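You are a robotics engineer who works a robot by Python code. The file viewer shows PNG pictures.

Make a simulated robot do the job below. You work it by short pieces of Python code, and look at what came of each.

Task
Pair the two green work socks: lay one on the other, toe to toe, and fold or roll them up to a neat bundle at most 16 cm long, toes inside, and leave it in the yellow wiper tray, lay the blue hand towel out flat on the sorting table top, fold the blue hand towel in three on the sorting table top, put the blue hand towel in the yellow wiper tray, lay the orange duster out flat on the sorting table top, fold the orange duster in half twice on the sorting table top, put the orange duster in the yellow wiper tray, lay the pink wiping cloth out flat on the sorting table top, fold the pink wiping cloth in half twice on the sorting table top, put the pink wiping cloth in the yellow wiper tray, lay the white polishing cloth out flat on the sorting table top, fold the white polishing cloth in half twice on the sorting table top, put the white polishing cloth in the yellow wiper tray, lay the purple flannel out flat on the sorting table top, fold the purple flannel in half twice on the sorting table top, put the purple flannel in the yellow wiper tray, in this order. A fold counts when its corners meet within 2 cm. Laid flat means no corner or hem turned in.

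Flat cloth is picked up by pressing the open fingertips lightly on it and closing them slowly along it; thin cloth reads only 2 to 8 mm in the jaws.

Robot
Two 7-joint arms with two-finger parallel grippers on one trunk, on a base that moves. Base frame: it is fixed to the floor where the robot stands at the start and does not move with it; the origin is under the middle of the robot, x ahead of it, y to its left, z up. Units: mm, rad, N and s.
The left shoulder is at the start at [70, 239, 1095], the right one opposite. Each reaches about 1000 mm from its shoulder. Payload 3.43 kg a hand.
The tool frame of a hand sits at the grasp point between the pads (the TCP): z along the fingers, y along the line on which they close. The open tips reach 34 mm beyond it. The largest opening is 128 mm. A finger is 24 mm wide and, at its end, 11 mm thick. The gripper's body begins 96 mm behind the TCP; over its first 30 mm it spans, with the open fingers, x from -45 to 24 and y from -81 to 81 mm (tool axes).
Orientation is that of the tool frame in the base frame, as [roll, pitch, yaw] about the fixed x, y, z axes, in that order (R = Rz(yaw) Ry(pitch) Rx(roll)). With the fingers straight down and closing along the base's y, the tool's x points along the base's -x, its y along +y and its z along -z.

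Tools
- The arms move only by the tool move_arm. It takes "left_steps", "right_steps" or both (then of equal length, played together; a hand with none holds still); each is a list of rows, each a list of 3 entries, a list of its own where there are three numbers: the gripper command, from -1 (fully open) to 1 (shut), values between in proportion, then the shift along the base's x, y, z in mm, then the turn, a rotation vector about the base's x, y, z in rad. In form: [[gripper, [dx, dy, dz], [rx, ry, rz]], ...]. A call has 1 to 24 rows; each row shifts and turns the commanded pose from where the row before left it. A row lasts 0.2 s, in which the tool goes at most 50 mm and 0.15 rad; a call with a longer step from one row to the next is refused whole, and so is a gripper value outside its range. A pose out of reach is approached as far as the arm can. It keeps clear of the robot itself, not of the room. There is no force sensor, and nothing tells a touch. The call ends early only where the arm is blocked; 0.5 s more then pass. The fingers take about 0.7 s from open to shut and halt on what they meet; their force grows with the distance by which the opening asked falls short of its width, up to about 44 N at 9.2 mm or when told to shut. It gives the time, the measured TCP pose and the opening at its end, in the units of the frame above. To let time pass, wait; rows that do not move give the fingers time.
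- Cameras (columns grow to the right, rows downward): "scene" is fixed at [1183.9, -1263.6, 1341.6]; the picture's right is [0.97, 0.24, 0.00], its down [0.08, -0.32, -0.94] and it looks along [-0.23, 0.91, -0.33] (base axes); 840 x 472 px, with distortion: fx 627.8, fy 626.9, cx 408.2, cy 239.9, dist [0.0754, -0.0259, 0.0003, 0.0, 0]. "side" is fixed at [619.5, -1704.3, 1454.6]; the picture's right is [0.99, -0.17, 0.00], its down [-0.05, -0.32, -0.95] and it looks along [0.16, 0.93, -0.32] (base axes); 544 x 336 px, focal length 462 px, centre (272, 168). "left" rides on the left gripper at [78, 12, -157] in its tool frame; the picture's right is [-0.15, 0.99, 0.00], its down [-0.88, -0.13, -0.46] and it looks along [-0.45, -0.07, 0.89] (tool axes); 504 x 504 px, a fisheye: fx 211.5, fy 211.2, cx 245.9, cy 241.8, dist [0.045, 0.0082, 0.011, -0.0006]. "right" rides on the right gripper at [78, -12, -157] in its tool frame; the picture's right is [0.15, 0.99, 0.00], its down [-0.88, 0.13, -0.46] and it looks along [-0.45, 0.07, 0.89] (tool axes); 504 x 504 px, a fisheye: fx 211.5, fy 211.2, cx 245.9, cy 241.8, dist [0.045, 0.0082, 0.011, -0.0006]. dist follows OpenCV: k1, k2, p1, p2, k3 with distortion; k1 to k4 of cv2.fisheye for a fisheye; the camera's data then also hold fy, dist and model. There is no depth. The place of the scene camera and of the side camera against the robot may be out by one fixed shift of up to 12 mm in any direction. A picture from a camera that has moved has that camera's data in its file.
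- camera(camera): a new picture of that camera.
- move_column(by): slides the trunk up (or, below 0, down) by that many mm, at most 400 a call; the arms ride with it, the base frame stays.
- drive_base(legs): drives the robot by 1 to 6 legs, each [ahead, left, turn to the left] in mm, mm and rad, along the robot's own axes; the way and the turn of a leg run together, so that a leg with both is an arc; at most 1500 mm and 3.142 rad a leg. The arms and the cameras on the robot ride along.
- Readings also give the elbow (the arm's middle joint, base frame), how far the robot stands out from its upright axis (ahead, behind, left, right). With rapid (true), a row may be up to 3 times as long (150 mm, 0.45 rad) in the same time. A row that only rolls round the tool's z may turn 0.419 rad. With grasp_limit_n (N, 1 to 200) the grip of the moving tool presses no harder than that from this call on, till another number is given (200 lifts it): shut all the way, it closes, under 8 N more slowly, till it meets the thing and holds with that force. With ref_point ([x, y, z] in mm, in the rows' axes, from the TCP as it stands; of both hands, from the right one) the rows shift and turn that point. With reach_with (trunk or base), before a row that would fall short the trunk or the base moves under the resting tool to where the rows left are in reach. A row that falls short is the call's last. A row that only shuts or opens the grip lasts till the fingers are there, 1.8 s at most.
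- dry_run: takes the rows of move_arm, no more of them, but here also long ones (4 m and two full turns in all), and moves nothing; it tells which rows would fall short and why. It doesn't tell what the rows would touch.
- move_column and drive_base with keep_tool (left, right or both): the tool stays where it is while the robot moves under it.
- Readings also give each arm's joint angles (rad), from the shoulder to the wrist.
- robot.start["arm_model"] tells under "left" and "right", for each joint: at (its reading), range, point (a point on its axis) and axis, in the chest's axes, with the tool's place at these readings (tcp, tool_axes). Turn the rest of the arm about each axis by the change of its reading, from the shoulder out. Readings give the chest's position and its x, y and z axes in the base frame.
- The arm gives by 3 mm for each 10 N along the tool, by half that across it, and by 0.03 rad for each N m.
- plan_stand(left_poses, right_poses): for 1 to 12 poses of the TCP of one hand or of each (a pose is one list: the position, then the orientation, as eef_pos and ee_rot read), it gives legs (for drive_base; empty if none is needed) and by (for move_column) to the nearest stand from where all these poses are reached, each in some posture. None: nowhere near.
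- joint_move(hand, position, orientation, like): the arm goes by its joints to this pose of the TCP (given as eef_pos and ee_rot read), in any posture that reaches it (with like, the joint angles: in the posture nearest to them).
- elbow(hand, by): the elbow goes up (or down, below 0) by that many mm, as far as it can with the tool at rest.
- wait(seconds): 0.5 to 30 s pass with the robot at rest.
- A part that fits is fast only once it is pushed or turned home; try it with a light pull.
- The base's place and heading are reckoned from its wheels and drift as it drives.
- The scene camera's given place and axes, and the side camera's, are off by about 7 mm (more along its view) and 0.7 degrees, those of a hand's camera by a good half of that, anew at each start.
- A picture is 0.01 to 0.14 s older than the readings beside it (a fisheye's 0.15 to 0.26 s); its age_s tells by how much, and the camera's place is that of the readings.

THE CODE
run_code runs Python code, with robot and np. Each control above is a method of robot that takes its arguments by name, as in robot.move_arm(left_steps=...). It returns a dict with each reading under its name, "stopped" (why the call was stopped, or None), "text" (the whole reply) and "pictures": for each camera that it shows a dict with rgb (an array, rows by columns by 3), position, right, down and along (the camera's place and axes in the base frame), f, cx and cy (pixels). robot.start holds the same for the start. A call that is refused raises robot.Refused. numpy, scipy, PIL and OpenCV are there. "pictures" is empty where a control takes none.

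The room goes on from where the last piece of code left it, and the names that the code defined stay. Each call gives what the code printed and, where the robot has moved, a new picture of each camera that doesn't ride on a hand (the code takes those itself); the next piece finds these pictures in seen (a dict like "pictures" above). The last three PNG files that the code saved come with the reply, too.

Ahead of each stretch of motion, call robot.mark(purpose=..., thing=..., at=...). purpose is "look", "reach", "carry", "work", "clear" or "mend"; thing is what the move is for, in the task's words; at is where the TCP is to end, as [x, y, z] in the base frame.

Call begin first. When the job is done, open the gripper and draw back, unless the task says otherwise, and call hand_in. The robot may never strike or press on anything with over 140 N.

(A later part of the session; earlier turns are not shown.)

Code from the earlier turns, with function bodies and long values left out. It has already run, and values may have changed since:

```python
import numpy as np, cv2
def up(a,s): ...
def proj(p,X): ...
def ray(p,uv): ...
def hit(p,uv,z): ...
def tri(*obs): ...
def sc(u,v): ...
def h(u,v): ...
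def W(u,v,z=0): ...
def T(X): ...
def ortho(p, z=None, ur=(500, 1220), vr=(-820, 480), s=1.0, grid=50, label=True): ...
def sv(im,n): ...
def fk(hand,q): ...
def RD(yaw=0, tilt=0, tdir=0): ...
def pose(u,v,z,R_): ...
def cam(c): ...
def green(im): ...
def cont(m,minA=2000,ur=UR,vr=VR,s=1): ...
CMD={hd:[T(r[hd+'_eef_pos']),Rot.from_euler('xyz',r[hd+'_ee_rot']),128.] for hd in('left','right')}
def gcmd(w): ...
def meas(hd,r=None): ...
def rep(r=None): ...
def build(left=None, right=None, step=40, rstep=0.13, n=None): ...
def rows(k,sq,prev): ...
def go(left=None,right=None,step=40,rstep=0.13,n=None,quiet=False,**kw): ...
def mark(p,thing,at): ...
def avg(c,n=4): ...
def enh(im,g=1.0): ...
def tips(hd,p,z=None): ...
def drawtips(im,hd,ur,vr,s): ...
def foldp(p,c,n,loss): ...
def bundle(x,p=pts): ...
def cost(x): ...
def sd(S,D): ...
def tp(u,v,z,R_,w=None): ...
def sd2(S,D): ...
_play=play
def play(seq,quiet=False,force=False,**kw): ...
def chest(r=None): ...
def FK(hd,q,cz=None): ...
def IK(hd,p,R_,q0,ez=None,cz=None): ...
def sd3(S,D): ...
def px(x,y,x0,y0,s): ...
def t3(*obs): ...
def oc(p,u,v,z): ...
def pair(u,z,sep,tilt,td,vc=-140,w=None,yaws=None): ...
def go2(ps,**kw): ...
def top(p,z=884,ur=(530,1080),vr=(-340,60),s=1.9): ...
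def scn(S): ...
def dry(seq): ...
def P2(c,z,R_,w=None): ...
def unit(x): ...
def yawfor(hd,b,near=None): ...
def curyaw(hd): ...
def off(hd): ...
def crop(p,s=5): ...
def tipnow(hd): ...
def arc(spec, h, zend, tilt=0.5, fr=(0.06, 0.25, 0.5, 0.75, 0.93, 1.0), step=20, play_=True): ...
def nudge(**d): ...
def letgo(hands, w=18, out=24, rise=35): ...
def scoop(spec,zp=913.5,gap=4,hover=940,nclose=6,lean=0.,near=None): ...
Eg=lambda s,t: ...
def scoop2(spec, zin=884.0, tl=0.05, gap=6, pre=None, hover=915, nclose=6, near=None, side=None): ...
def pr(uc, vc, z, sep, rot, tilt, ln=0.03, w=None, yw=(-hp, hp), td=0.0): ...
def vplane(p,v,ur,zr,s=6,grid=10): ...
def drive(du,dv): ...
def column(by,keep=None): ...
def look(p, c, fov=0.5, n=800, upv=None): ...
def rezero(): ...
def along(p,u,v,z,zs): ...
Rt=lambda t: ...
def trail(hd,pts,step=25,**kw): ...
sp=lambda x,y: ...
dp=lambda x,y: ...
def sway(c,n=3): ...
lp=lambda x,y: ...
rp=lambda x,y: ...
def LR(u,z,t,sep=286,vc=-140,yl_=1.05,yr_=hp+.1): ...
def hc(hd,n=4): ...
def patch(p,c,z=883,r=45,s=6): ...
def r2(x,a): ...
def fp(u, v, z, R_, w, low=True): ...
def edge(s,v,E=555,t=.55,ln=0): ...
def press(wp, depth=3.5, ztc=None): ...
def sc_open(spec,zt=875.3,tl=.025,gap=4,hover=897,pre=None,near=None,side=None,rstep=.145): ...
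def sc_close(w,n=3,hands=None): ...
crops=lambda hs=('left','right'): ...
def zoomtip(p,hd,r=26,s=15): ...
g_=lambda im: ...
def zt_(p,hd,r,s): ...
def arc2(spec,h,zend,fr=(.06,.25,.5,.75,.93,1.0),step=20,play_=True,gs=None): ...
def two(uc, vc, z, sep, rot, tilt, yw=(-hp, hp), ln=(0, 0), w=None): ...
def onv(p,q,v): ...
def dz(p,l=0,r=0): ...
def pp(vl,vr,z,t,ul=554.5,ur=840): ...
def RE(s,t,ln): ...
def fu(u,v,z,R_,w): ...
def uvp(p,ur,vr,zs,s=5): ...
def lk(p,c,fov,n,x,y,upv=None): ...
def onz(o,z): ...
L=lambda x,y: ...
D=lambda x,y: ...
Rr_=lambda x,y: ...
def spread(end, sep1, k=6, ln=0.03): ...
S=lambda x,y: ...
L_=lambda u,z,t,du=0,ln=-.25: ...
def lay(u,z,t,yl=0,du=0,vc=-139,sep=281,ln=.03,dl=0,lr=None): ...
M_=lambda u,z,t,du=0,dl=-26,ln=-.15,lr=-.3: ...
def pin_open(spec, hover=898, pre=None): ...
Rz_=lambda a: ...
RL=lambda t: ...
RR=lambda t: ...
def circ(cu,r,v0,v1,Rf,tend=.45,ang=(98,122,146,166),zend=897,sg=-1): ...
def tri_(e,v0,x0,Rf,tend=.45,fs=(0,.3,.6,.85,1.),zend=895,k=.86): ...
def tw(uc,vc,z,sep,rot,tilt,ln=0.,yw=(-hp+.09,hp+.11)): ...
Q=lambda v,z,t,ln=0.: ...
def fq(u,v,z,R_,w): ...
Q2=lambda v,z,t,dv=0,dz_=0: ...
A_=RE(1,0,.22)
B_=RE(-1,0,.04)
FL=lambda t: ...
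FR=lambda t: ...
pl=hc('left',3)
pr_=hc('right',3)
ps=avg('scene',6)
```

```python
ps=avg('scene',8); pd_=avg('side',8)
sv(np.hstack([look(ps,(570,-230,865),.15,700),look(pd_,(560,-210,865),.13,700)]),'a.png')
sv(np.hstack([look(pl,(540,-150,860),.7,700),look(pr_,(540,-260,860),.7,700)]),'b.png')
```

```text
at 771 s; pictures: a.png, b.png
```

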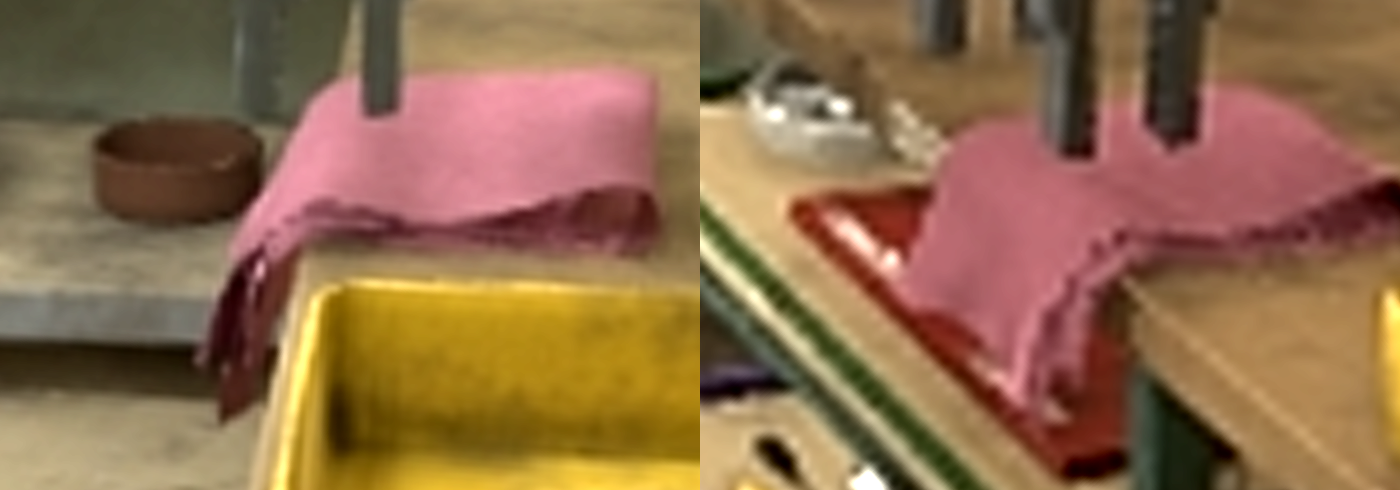

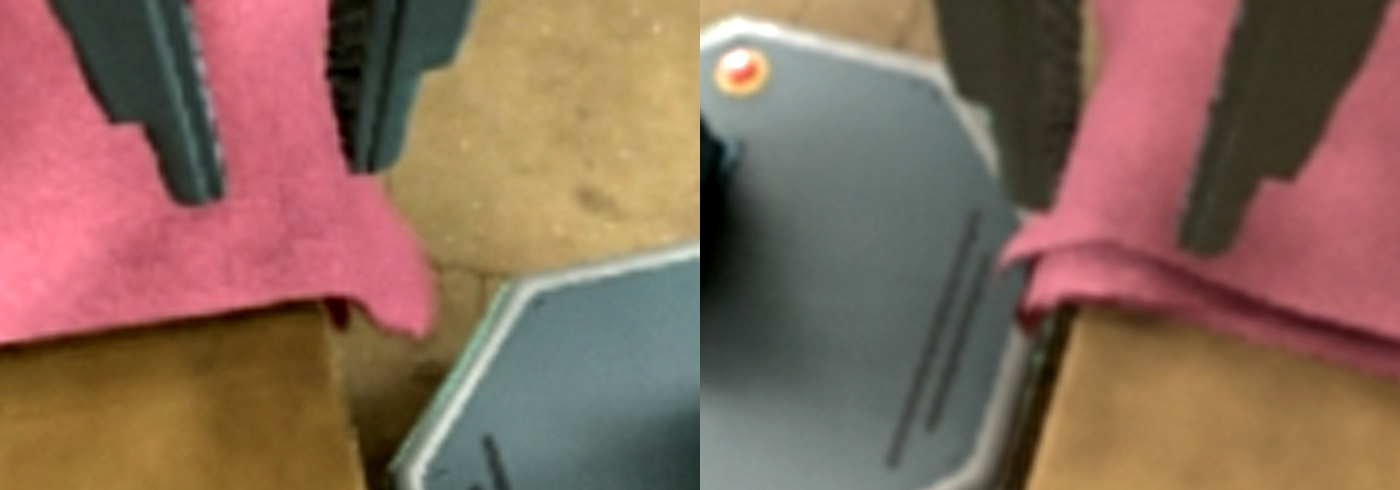

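```python
mark('mend','folded pink wiping cloth',(725,-203,920))
go(left=[tp(610,-150,915,FL(0),0),tp(622,-150,900,FL(0),0),tp(622,-150,887.5,FL(0),0)],right=[tp(610,-254,915,FR(0),0),tp(622,-254,898,FR(0),0),tp(622,-254,883,FR(0),0)],step=[28,14,7],quiet=True)
print({h:(meas(h)[0]-CMD[h][0]).round(1) for h in CMD})
go(left=[tp(722,-150,887.5,FL(0),0)],right=[tp(722,-254,883,FR(0),0)],step=12,quiet=True)
pl=hc('left',3); pr_=hc('right',3); ps=avg('scene',6)
sv(look(ps,(680,-230,900),.19,900),'a.png'); sv(np.hstack([top(pl,888,(530,790),(-250,-90),3.6),top(pr_,888,(530,790),(-320,-160),3.6)]),'b.png')
```

```text
{'left': array([ 0.4, -0.6, -0.8]), 'right': array([-1., -2.,  2.])}
at 775 s; pictures: scene, side, a.png, b.png
```

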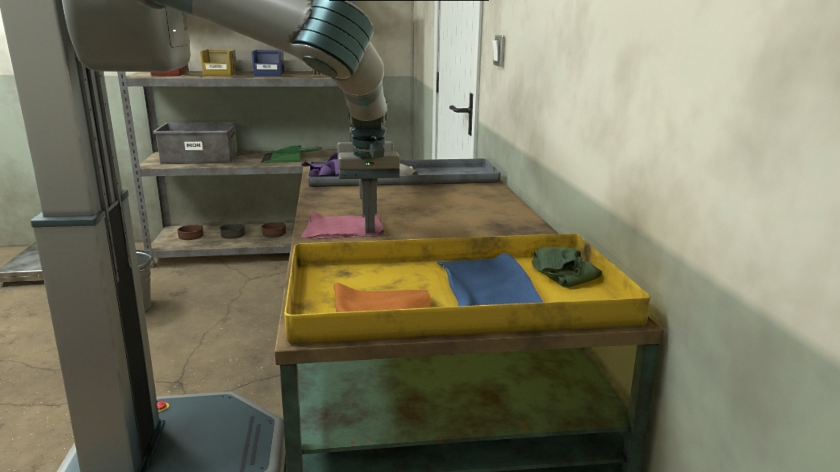

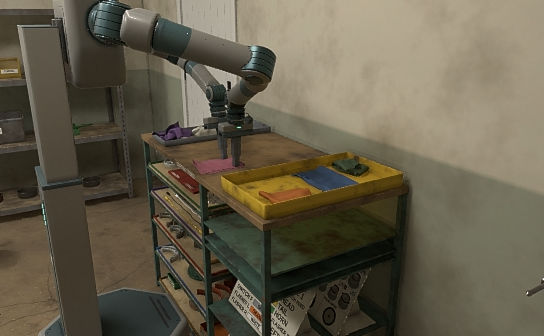

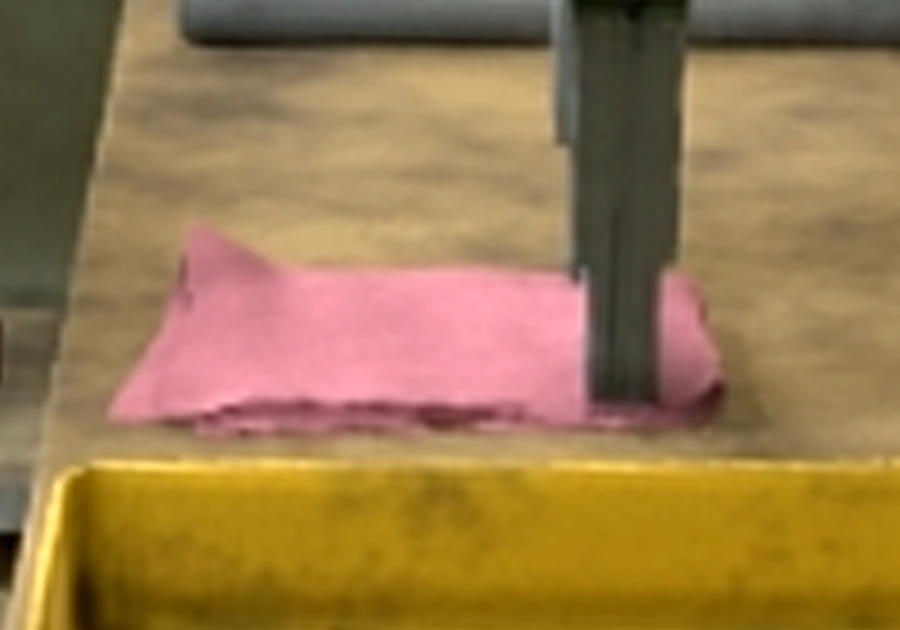

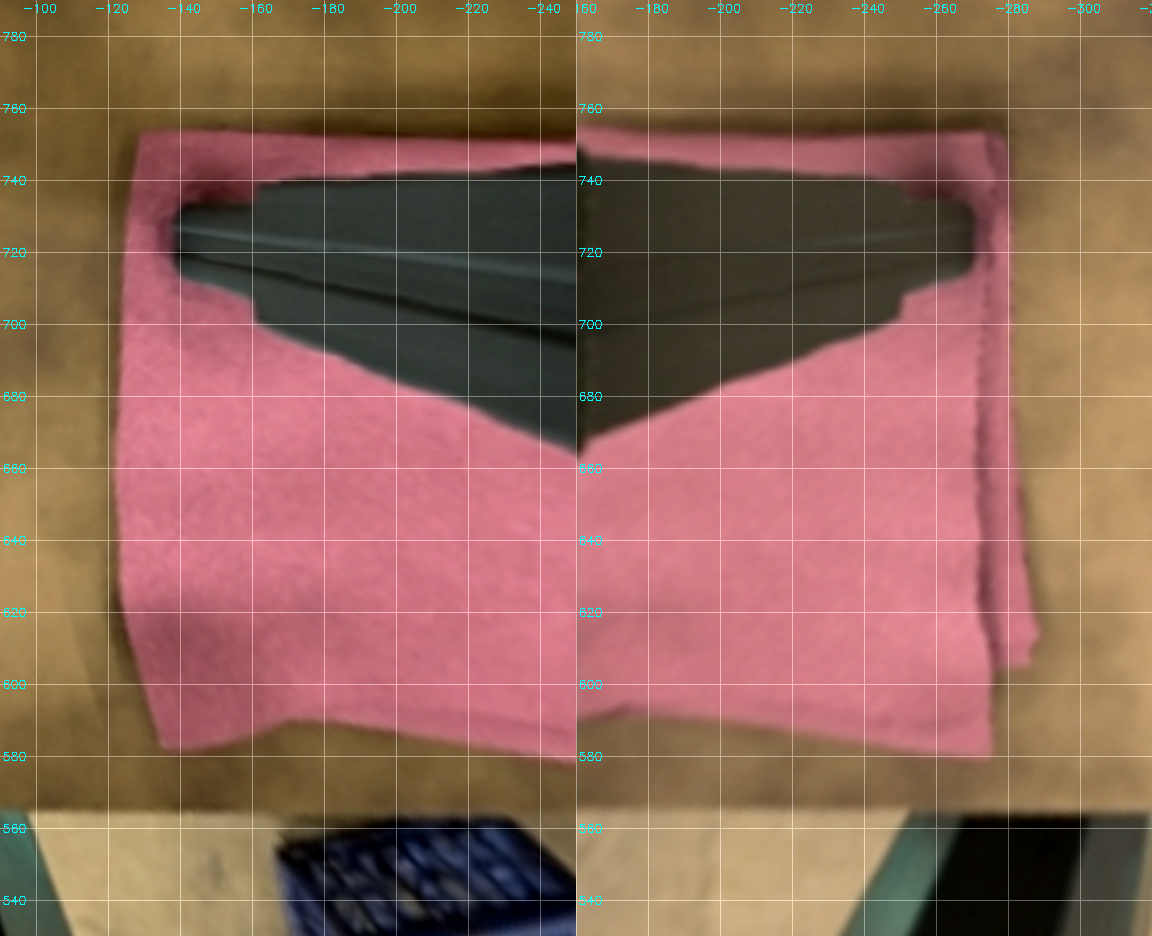

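```python
mark('mend','pink wiping cloth second fold',(555,-203,915))
Rl=RE(1,.5,.2); Rr=RE(-1,.5,.1)
go(left=[tp(718,-150,905,FL(.05),20),fu(660,-146,915,RE(1,.3,.2),60),fu(622,-146,912,Rl,96)],right=[tp(718,-254,903,FR(.05),20),fu(660,-258,915,RE(-1,.3,.08),60),fu(622,-259,912,Rr,96)],step=[16,30,24],rstep=.14,quiet=True)
print({h:(meas(h)[0]-CMD[h][0]).round(1) for h in CMD})
pl=hc('left',3); pr_=hc('right',3)
sv(np.hstack([top(pl,888,(530,790),(-250,-90),3.6),top(pr_,888,(530,790),(-320,-160),3.6)]),'b.png')
```

```text
PROBLEM t: 777.9
left_eef_pos: [605.3, 82.6, 941.5]
left_ee_rot: [2.572, 0.18, 1.929]
left_gripper_width: 94.9
left_joint angles: [1.052, 0.237, -2.105, 2.251, 0.206, -1.669, 0.686]
left_elbow: [535.4, 393.3, 1204.7]
right_eef_pos: [645.7, -30.5, 939.7]
right_ee_rot: [-2.611, 0.086, -1.19]
right_gripper_width: 94.9
right_joint angles: [1.016, 0.572, -2.093, 2.395, 0.126, -1.607, 0.485]
right_elbow: [764.4, -331.5, 1213.3]
left joints allow a turn about the tool's z of: [4.189, -4.014]
right joints allow a turn about the tool's z of: [4.363, -4.014]
trunk travel left (down, up): [-910.0, 30.0]
robot x, y, heading: [247.8, -48.3, 0.368]
stands out: [524.0, 299.0, 397.0, 529.0]
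chest position: [254.3, -49.7, 1424.7]
chest axes: [[0.933, 0.3598, -0.0053], [-0.3598, 0.933, -0.0001], [0.005, 0.002, 1.0]]
stopped in row 9 (left hand): the arm was blocked; the commanded pose is now the measured one
left [ 594.1 -142.5  941.5] err [30.5  2.2 22.8] rot 0.071 w 94.9 q [1.05, 0.24, -2.1, 2.25, 0.21, -1.67, 0.69]
right [ 590.7 -262.5  939.7] err [27.1 -2.8 20.9] rot 0.034 w 94.9 q [1.02, 0.57, -2.09, 2.4, 0.13, -1.61, 0.48]
t 777.9 stopped stopped in row 9 (left hand): the arm was blocked; the commanded pose is now the measured one chest z 1424.7
Traceback (most recent call last):
  File "code240", line 3, in <module>
    go(left=[tp(718,-150,905,FL(.05),20),fu(660,-146,915,RE(1,.3,.2),60),fu(622,-146,912,Rl,96)],right=[tp(718,-254,903,FR(.05),20),fu(660,-258,915,RE(-1,.3,.08),60),fu(622,-259,912,Rr,96)],step=[16,30,24],rstep=.14,quiet=True)
    ~~^^^^^^^^^^^^^^^^^^^^^^^^^^^^^^^^^^^^^^^^^^^^^^^^^^^^^^^^^^^^^^^^^^^^^^^^^^^^^^^^^^^^^^^^^^^^^^^^^^^^^^^^^^^^^^^^^^^^^^^^^^^^^^^^^^^^^^^^^^^^^^^^^^^^^^^^^^^^^^^^^^^^^^^^^^^^^^^^^^^^^^^^^^^^^^^^^^^^^^^^^^^^^^^^^^^^^^^^^^^^^
  File "code6", line 71, in go
    def go(left=None,right=None,step=40,rstep=0.13,n=None,quiet=False,**kw): return play(build(left,right,step,rstep,n),quiet,**kw)
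                                                                                    ~~~~^^^^^^^^^^^^^^^^^^^^^^^^^^^^^^^^^^^^^^^^^^^
  File "code34", line 7, in play
    return _play(seq,quiet,**kw)
  File "code6", line 68, in play
    raise RuntimeError('stopped')
RuntimeError: stopped
at 778 s; pictures: scene, side
```

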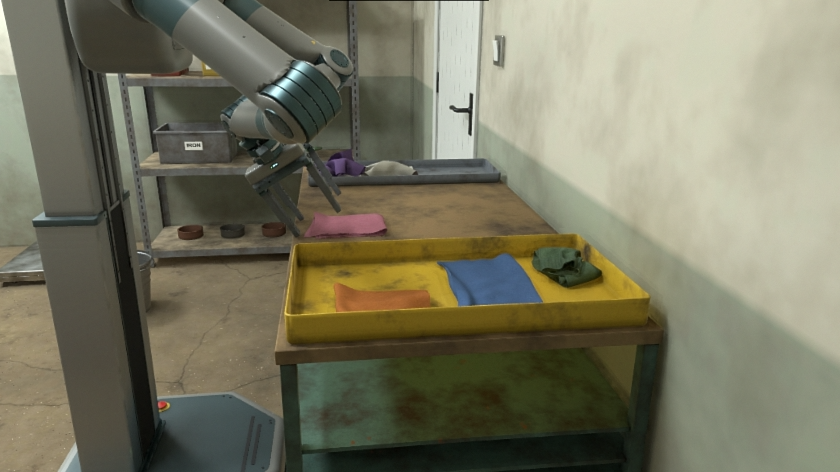

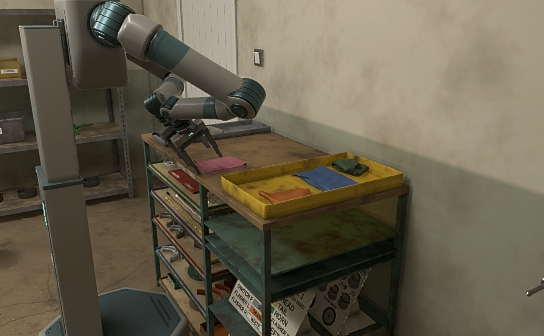

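```python
o_={h:np.array([-.7,-1. if h=='right' else 0.,2. if h=='right' else -1.]) for h in CMD}
for h in CMD:
    p,R_,w=meas(h); CMD[h][0]=p.copy(); CMD[h][1]=R_; CMD[h][2]=w
def tipcorners(p,R_,w):
    x,y,z=[T(R_.apply(e)) for e in np.eye(3)]
    return np.array([p+z*d+x*a+y*s*(w/2+b) for d,bs in ((34,(0,11)),(10,(0,12)),(-20,(0,17))) for a in (-12,12) for s in (-1,1) for b in bs])
def clearance(seq):
    for h,ss in seq.items():
        prev=CMD[h]
        for s_ in ss:
            for f in (.33,.66,1.):
                c=tipcorners(prev[0]+(s_[0]-prev[0])*f,s_[1],prev[2]+(s_[2]-prev[2])*f)
                bad=(c[:,0]>554.5)&(c[:,2]<873.5)
                if bad.any(): return '%s finger in the table at %s'%(h,c[bad][0].round())
            prev=s_
def play(seq,quiet=False,force=False,**kw):
    if not force:
        c=clearance(seq)
        if c: raise RuntimeError(c)
        t=dry(seq)
        if 'every row is in reach' not in t: raise RuntimeError('dry: '+t)
    return _play(seq,quiet,**kw)
pl=hc('left',3); pr_=hc('right',3); ps=avg('scene',6)
sv(look(ps,(680,-230,900),.19,900),'a.png')
sv(np.hstack([top(pl,888,(530,790),(-250,-90),3.6),top(pr_,888,(530,790),(-320,-160),3.6)]),'b.png')
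for h in CMD: c=tipcorners(*CMD[h]); print(h,c[c[:,2].argmin()].round(1))
```

```text
left [ 563.2 -141.   880.2]
right [ 557.6 -269.7  880. ]
at 778 s; pictures: a.png, b.png
```

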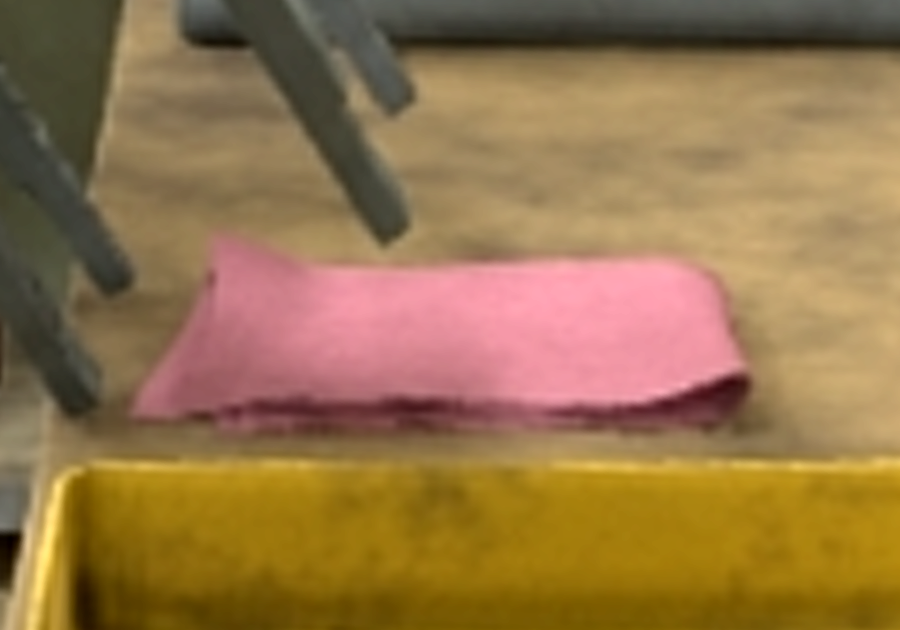

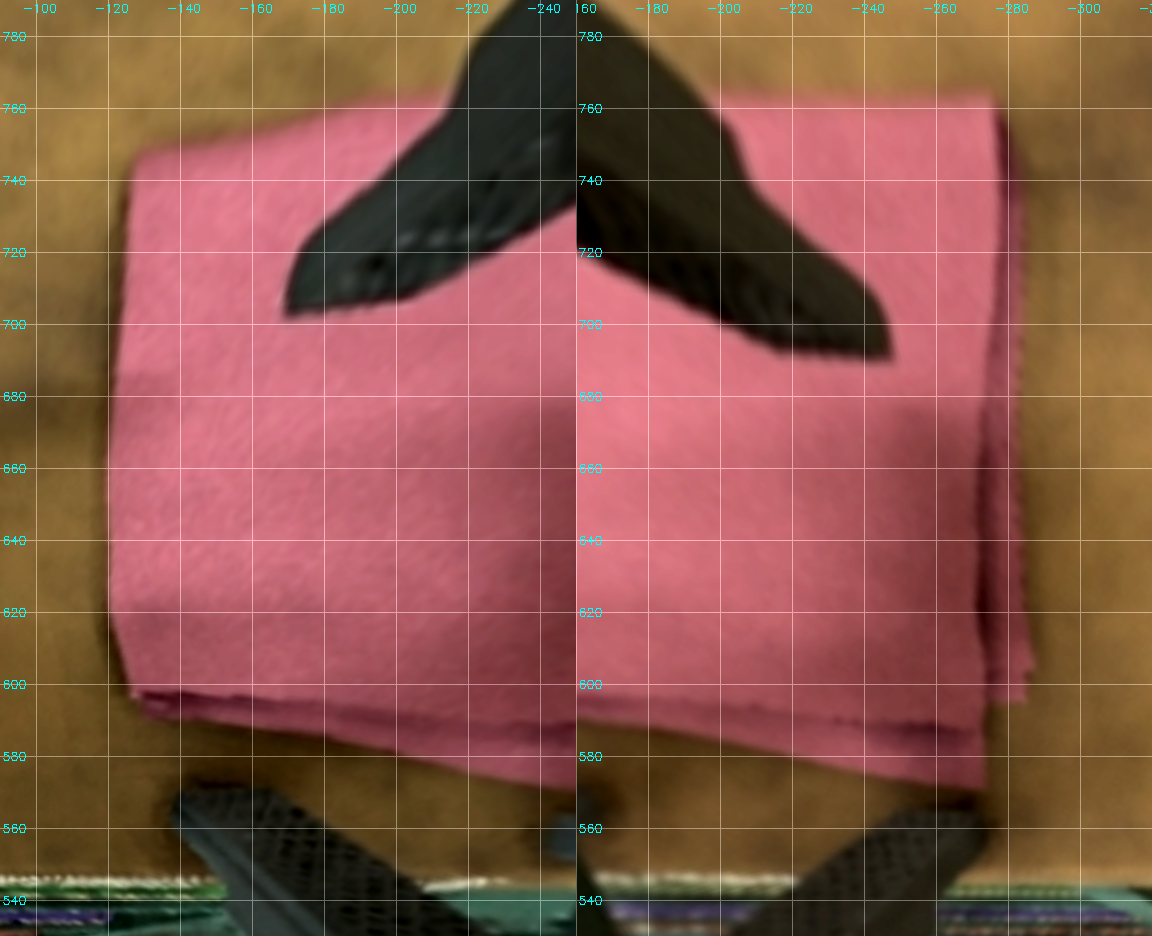

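```python
import inspect
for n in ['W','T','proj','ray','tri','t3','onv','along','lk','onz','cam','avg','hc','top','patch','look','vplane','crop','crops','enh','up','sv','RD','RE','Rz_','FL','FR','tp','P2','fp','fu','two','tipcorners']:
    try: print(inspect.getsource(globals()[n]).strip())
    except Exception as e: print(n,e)
pl=hc('left'); pr=hc('right'); ps=avg('scene')
sv(np.hstack([up(pl['rgb'],1.6),up(pr['rgb'],1.6)]),'a.png'); sv(up(ps['rgb'],1.8),'b.png')
rep()
```

```text
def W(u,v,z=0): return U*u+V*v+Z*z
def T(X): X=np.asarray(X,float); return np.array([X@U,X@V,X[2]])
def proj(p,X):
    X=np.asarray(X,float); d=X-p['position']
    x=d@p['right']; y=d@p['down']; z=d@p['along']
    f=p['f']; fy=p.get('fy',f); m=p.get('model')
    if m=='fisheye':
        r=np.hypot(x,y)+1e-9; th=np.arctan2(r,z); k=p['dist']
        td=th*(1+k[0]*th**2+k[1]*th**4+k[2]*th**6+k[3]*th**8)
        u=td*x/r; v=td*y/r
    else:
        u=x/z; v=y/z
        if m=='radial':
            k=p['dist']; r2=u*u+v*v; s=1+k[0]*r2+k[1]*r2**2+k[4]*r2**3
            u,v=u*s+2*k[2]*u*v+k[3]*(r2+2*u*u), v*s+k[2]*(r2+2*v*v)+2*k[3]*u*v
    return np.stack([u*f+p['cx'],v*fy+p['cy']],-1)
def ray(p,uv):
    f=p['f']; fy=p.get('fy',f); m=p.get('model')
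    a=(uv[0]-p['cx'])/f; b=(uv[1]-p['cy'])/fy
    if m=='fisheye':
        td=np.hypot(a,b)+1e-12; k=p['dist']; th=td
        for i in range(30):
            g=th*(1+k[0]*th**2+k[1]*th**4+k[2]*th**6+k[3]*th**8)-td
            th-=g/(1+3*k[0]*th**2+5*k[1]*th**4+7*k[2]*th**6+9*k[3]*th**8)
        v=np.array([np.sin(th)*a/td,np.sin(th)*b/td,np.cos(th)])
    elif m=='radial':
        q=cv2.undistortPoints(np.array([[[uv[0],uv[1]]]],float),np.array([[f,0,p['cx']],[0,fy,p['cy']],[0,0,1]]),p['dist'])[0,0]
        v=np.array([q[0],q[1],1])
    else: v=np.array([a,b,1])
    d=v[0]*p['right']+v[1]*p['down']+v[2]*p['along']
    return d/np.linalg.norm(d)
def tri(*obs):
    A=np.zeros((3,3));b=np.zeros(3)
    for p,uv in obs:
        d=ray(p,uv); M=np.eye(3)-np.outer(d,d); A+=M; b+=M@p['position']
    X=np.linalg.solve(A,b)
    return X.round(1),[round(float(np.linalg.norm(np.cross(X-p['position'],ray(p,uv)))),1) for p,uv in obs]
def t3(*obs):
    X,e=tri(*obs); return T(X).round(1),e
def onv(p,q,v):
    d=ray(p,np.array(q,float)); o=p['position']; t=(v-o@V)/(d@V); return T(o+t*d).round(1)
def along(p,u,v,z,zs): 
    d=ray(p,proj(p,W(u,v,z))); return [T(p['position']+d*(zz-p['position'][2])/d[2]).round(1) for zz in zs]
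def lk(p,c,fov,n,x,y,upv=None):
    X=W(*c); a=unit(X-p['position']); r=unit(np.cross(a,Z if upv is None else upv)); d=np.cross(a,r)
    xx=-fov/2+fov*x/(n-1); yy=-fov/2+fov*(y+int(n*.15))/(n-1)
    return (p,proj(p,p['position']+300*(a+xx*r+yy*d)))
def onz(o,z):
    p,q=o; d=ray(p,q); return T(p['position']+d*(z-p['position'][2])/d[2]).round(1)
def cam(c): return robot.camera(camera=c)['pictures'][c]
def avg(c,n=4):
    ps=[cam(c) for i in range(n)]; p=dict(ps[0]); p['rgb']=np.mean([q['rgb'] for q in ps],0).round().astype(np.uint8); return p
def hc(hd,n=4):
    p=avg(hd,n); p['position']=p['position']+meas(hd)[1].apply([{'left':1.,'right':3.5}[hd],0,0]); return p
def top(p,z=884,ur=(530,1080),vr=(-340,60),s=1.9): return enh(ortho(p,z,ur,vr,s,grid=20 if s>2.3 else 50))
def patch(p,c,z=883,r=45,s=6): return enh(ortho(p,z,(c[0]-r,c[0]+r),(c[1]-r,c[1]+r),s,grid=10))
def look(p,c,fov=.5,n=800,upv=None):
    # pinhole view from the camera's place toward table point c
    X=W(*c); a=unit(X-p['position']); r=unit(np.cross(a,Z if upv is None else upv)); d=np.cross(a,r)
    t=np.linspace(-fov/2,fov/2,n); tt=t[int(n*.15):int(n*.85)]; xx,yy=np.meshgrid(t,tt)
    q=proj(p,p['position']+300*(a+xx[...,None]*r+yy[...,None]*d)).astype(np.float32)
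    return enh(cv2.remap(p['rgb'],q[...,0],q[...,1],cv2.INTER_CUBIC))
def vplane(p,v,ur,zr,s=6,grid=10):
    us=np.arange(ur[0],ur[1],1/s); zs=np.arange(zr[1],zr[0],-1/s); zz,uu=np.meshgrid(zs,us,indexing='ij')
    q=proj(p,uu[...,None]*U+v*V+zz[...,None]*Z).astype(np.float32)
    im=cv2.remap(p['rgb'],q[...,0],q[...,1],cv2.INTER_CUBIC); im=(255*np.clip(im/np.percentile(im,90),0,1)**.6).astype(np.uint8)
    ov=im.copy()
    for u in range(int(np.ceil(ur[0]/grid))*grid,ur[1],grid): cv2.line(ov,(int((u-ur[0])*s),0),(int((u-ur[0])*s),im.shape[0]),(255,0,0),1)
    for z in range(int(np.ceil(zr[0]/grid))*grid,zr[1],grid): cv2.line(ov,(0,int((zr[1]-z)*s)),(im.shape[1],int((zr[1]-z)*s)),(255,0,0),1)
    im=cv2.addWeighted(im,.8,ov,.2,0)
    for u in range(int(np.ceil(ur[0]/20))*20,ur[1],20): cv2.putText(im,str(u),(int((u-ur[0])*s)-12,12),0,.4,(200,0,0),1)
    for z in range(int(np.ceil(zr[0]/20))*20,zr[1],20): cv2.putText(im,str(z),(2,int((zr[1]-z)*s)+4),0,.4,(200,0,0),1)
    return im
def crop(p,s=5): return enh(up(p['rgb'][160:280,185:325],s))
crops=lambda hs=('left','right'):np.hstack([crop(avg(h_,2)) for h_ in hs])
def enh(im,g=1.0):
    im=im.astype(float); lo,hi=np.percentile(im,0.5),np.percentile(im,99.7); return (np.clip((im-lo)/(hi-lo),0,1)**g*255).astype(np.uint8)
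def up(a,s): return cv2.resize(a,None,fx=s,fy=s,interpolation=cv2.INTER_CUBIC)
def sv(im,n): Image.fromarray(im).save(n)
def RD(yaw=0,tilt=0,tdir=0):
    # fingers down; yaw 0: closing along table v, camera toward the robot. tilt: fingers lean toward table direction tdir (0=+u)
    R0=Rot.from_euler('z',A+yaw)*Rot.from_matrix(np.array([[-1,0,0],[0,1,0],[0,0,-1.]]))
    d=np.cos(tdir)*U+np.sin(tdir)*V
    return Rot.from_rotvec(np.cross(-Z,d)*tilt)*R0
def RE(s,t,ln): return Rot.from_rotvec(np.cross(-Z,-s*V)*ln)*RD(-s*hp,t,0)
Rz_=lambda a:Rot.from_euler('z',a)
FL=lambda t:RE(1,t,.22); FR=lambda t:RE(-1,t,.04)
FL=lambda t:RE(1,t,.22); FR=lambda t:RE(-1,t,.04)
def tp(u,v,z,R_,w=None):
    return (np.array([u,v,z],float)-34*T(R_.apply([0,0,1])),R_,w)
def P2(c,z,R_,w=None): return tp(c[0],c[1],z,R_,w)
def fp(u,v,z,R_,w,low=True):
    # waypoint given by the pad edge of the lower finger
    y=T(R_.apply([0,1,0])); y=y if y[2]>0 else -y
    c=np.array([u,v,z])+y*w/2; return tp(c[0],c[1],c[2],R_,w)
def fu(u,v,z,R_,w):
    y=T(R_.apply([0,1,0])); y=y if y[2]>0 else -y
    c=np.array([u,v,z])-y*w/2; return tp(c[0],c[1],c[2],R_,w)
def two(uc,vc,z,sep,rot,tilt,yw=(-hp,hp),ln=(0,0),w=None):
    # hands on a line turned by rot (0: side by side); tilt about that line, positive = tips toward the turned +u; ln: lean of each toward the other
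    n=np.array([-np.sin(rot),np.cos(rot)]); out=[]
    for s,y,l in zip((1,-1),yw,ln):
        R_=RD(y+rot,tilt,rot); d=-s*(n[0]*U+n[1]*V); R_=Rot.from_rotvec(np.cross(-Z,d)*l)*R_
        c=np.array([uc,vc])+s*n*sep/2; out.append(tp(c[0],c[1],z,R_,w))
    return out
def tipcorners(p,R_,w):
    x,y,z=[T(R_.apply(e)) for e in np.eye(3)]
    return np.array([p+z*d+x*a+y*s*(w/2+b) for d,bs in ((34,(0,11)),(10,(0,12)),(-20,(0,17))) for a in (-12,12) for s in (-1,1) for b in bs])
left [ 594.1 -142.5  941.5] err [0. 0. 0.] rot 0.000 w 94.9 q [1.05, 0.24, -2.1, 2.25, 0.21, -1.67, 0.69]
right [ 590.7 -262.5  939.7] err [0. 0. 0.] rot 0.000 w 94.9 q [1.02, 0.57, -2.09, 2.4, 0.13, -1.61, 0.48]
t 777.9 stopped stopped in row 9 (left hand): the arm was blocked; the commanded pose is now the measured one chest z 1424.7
at 778 s; pictures: a.png, b.png
```

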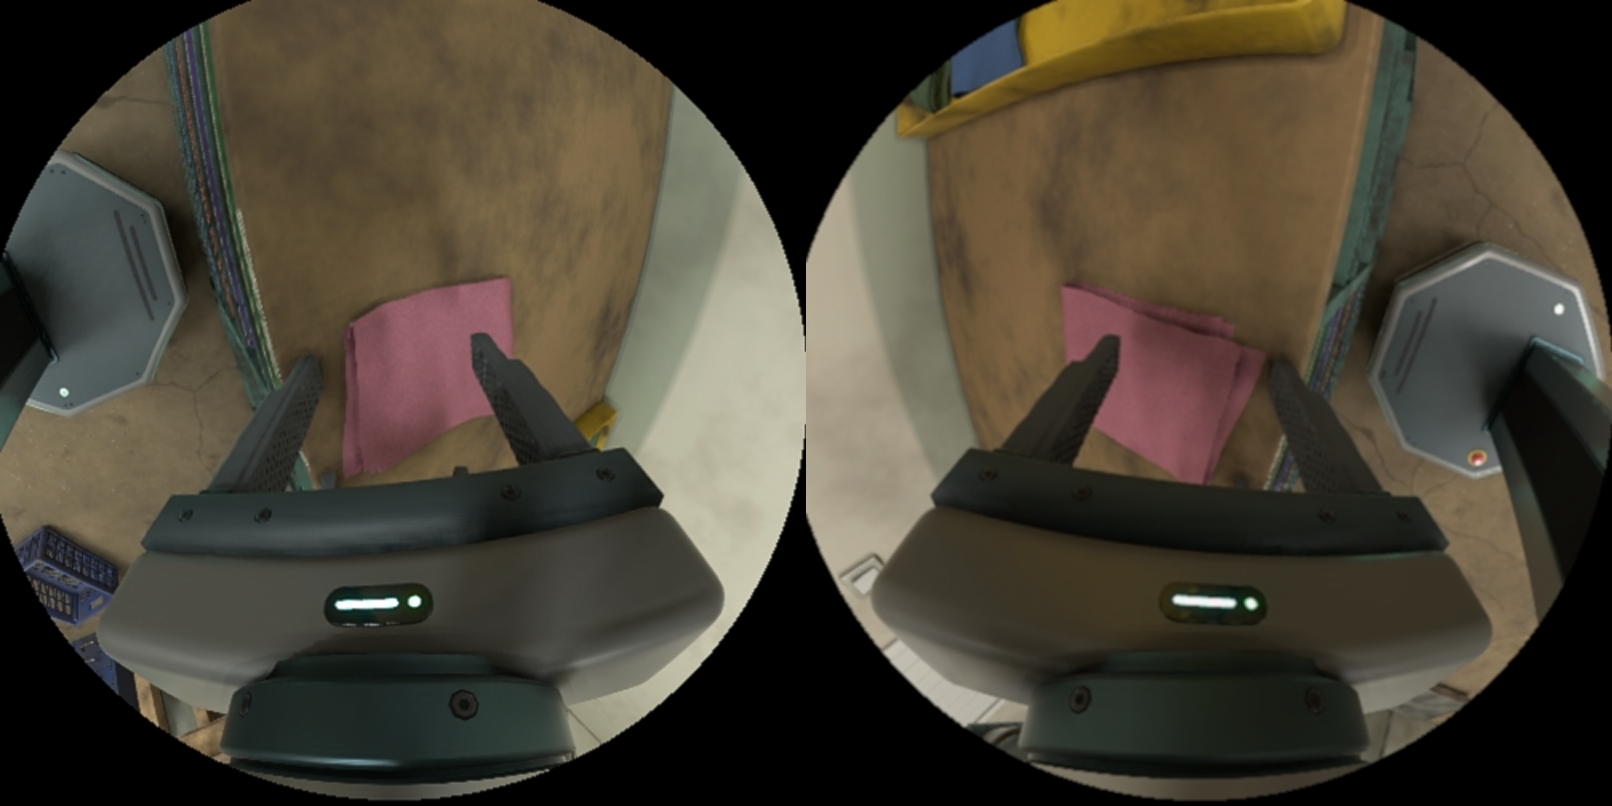

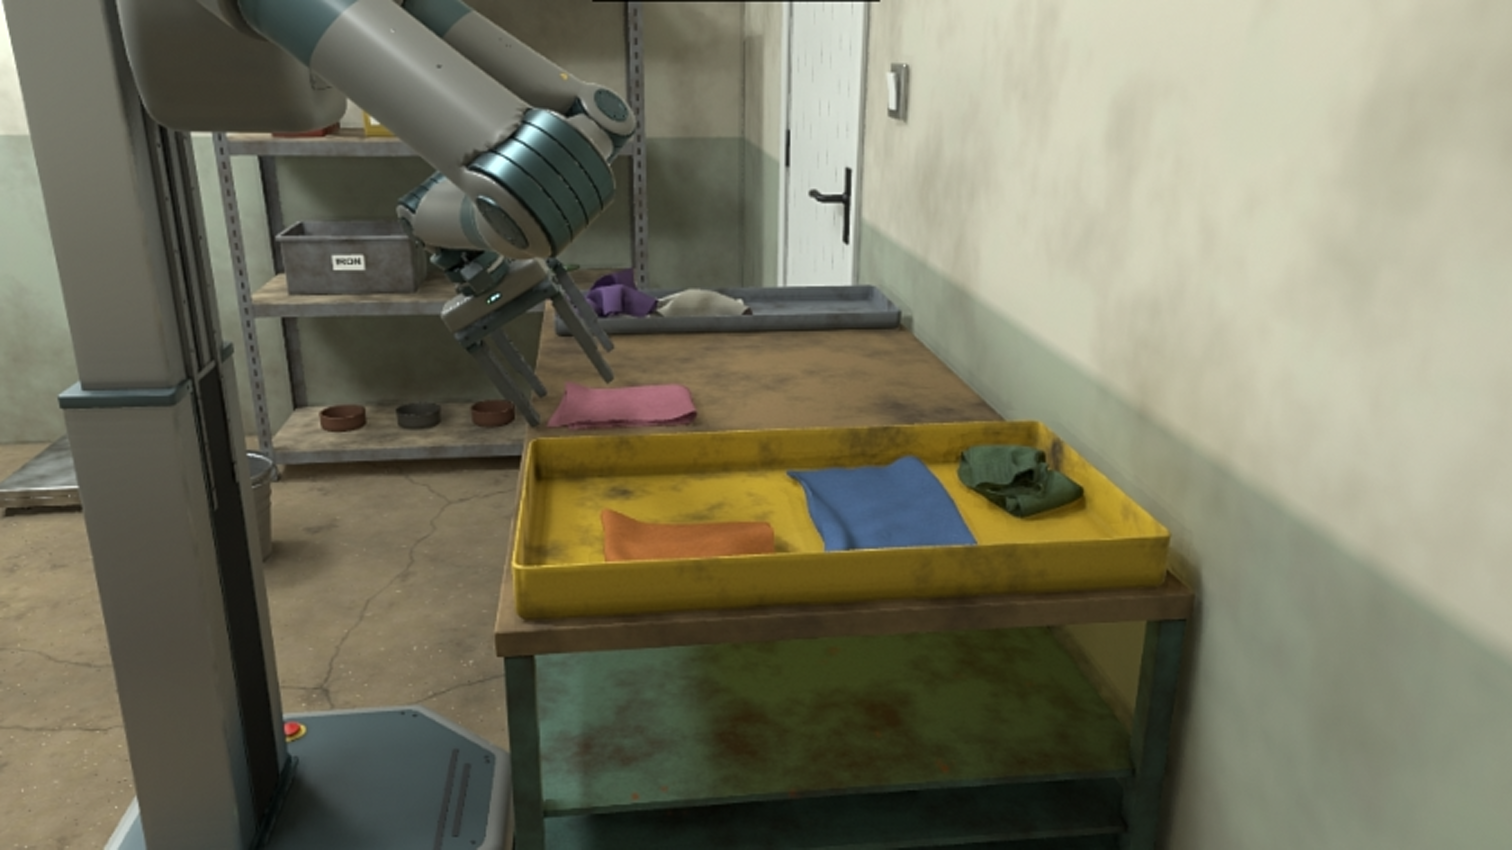

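```python
sv(np.hstack([top(pl,886,(530,800),(-320,-90),3.3),top(pr,886,(530,800),(-320,-90),3.3)]),'a.png')
sv(np.hstack([look(pr,(590,-275,885),.45,800),look(pl,(595,-135,888),.45,800)]),'b.png')
```

```text
at 778 s; pictures: a.png, b.png
```

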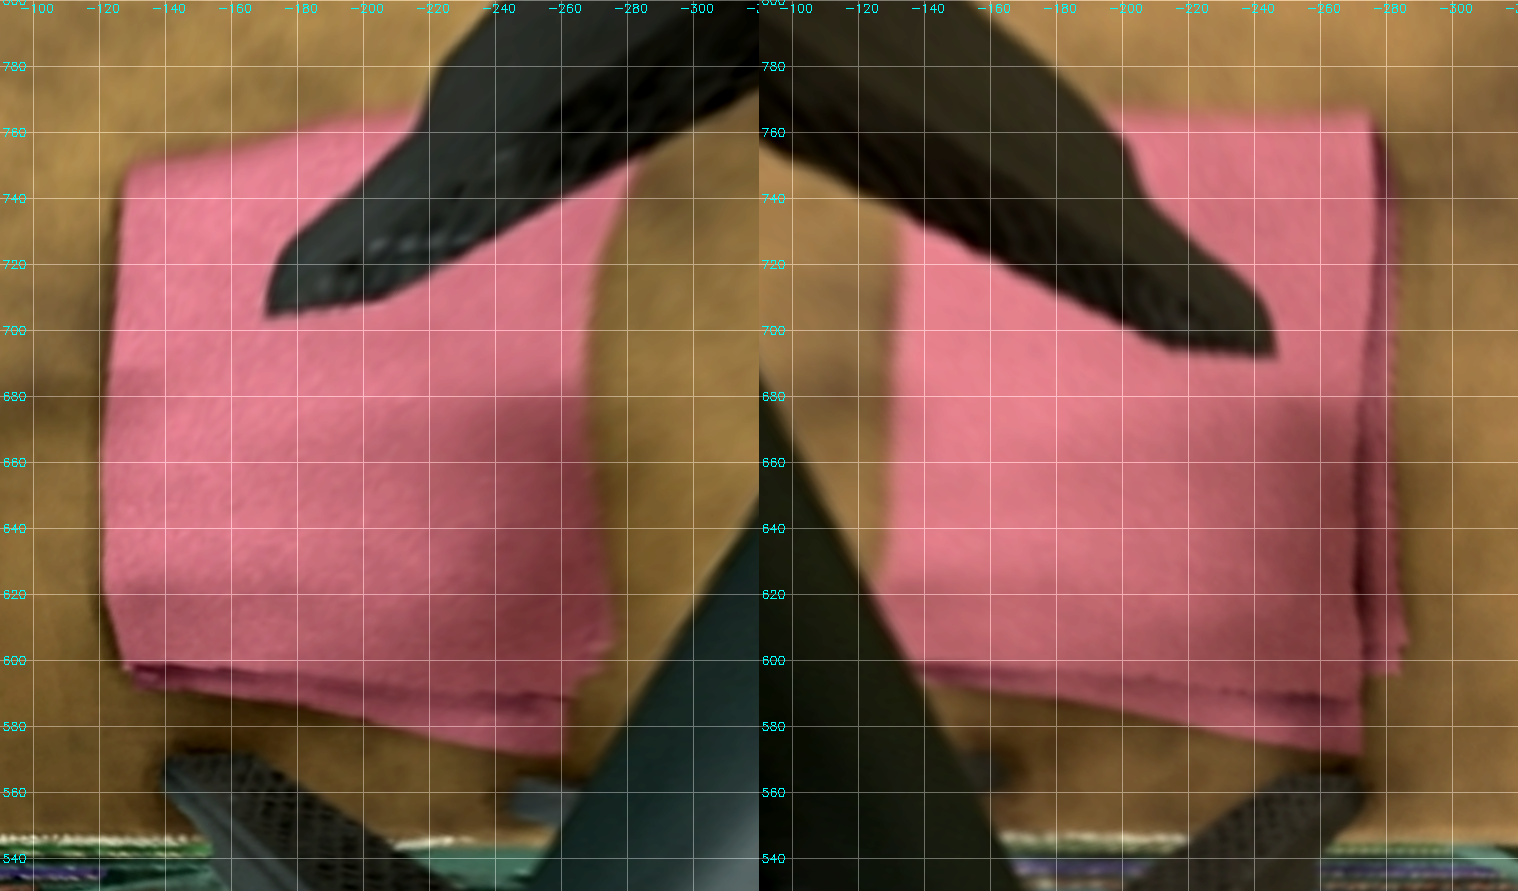

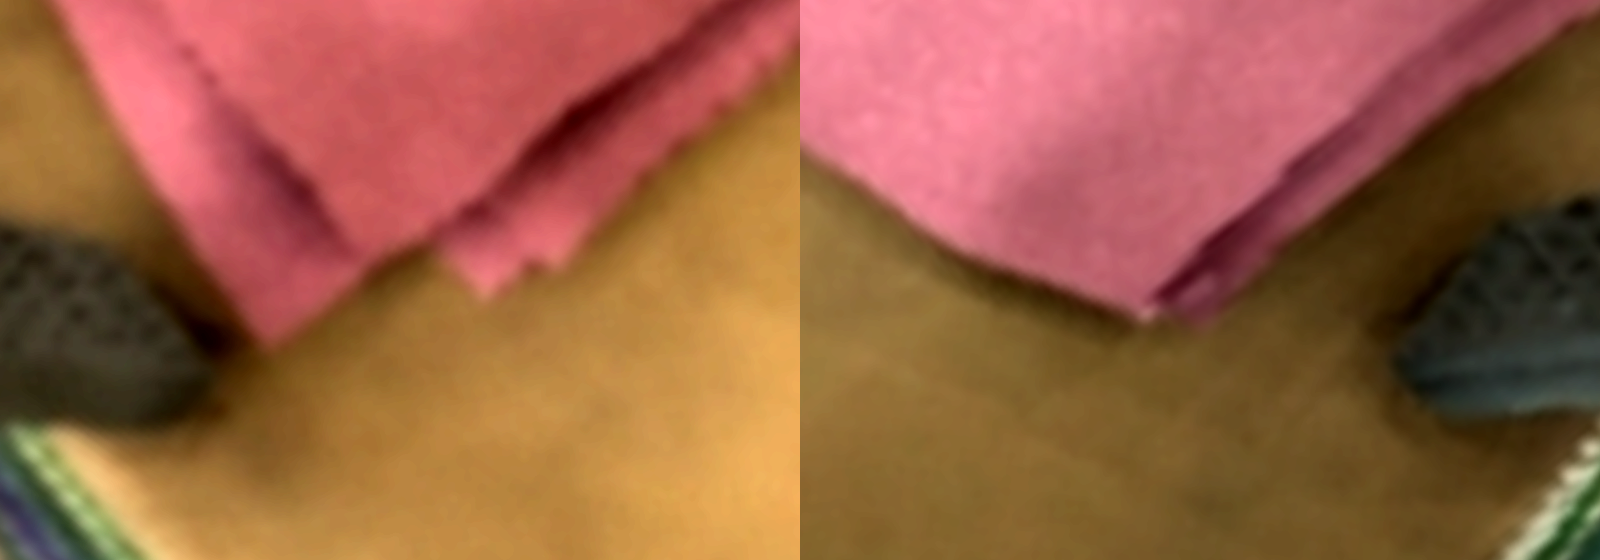

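```python
ps=avg('scene',8); pd=avg('side',8)
sv(np.vstack([np.hstack([look(ps,(670,-200,888),.22,800),look(pd,(670,-200,888),.22,800)]),np.hstack([look(pl,(680,-170,888),1.0,800),look(pr,(680,-230,888),1.0,800)])]),'a.png')
print(T(pl['position']),T(pr['position']),T(pd['position']))
```

```text
[ 519.83907584  -38.5690349  1064.62097043] [ 519.81085587 -358.1608272  1073.4993709 ] [  -40.53735669 -1812.94662434  1454.6       ]
at 778 s; pictures: a.png
```

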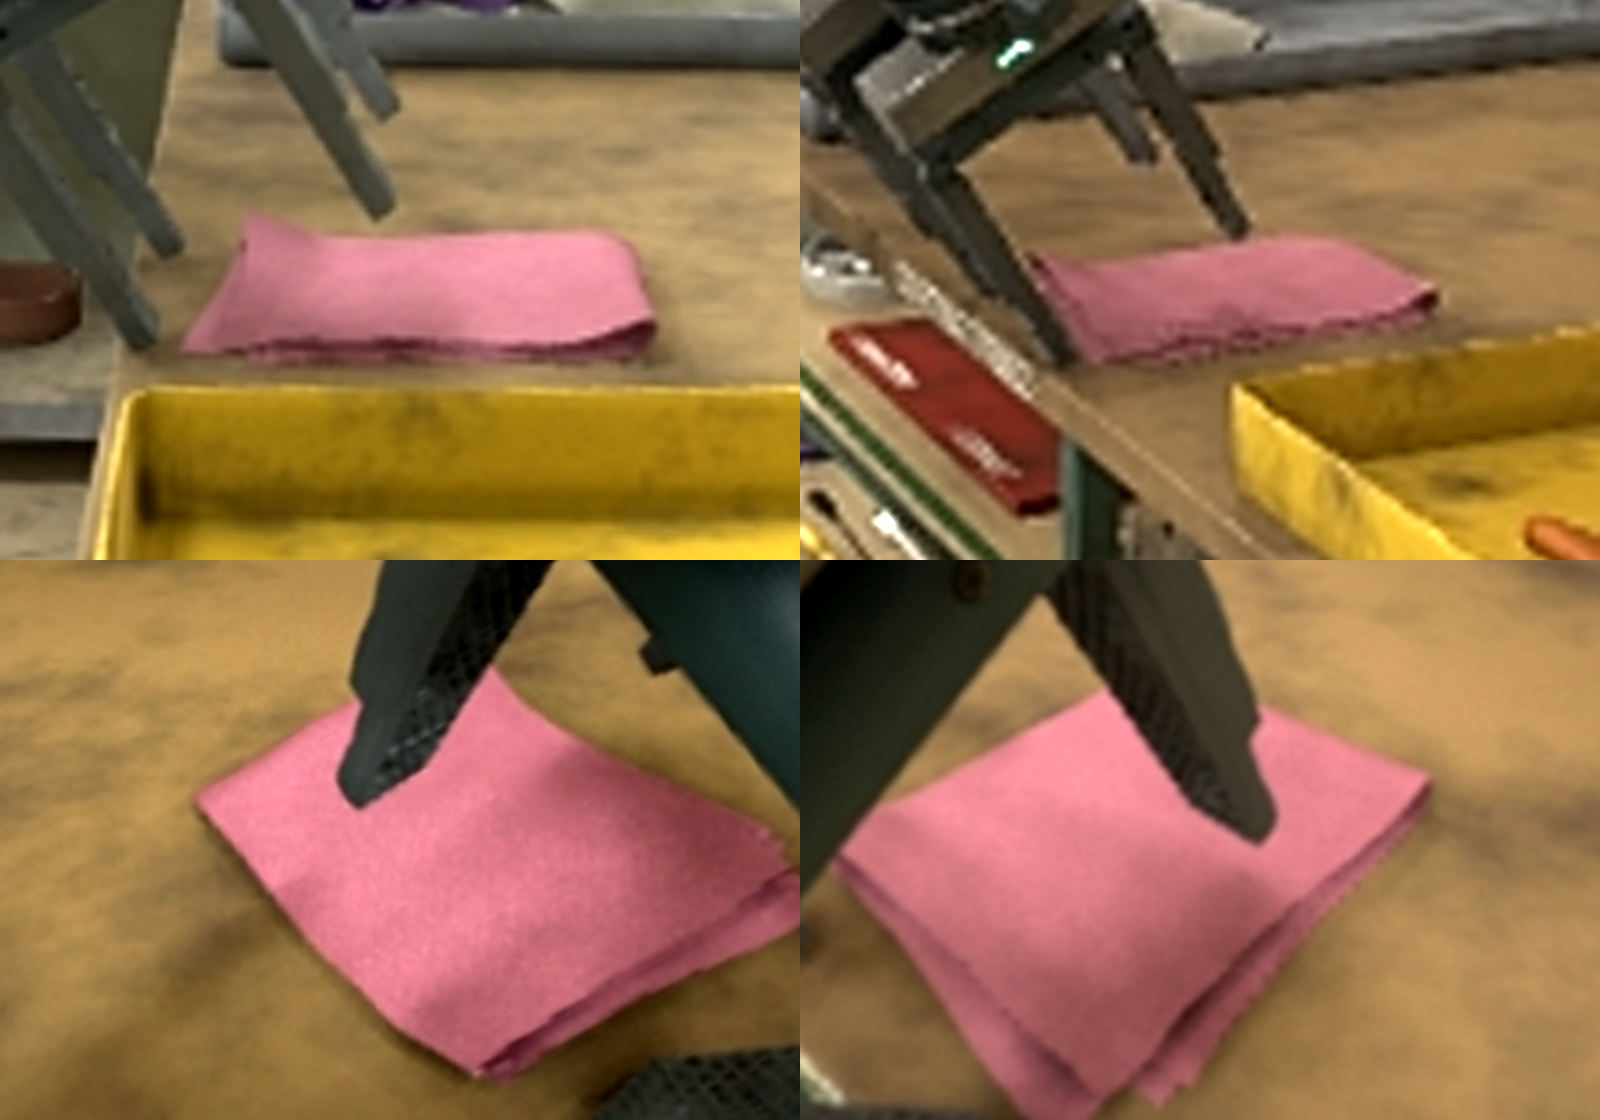

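```python
oL=lk(pl,(595,-135,888),.45,800,350,318); oS=lk(ps,(670,-200,888),.22,800,248,213); oD=lk(pd,(670,-200,888),.22,800,230,253)
print(t3(oL,oS),t3(oL,oD),[onz(oL,z) for z in (890,900,910)])
print('scene check, inner-top corner',t3(lk(pr,(590,-275,885),.45,800,270,350),lk(ps,(670,-200,888),.22,800,185,353)))
sv(np.hstack([look(pl,(595,-135,888),.22,800),look(ps,(600,-130,895),.06,800)]),'a.png')
sv(np.hstack([look(pr,(590,-160,890),.4,800),look(pd,(600,-130,895),.07,800)]),'b.png')
for t in (.7,.9,1.1):
    sq=build([fp(560,-140,900,RE(1,t,.2),50),fp(600,-135,895,RE(1,t,.2),50)],[fp(560,-250,900,RE(-1,t,.1),50),fp(600,-255,895,RE(-1,t,.1),50)])
    print(t,dry(sq)[:300])
```

```text
(array([ 601.1, -125.4,  891.8]), [6.1, 6.1]) (array([ 600.9, -128.7,  888.1]), [4.4, 4.4]) [array([ 595.4, -126. ,  890. ]), array([ 591., -121.,  900.]), array([ 586.7, -116. ,  910. ])]
scene check, inner-top corner (array([ 579.8, -267.4,  877.9]), [5.9, 5.9])
0.7 every row is in reach
0.9 every row is in reach
1.1 every row is in reach
at 778 s; pictures: scene, side, a.png, b.png
```

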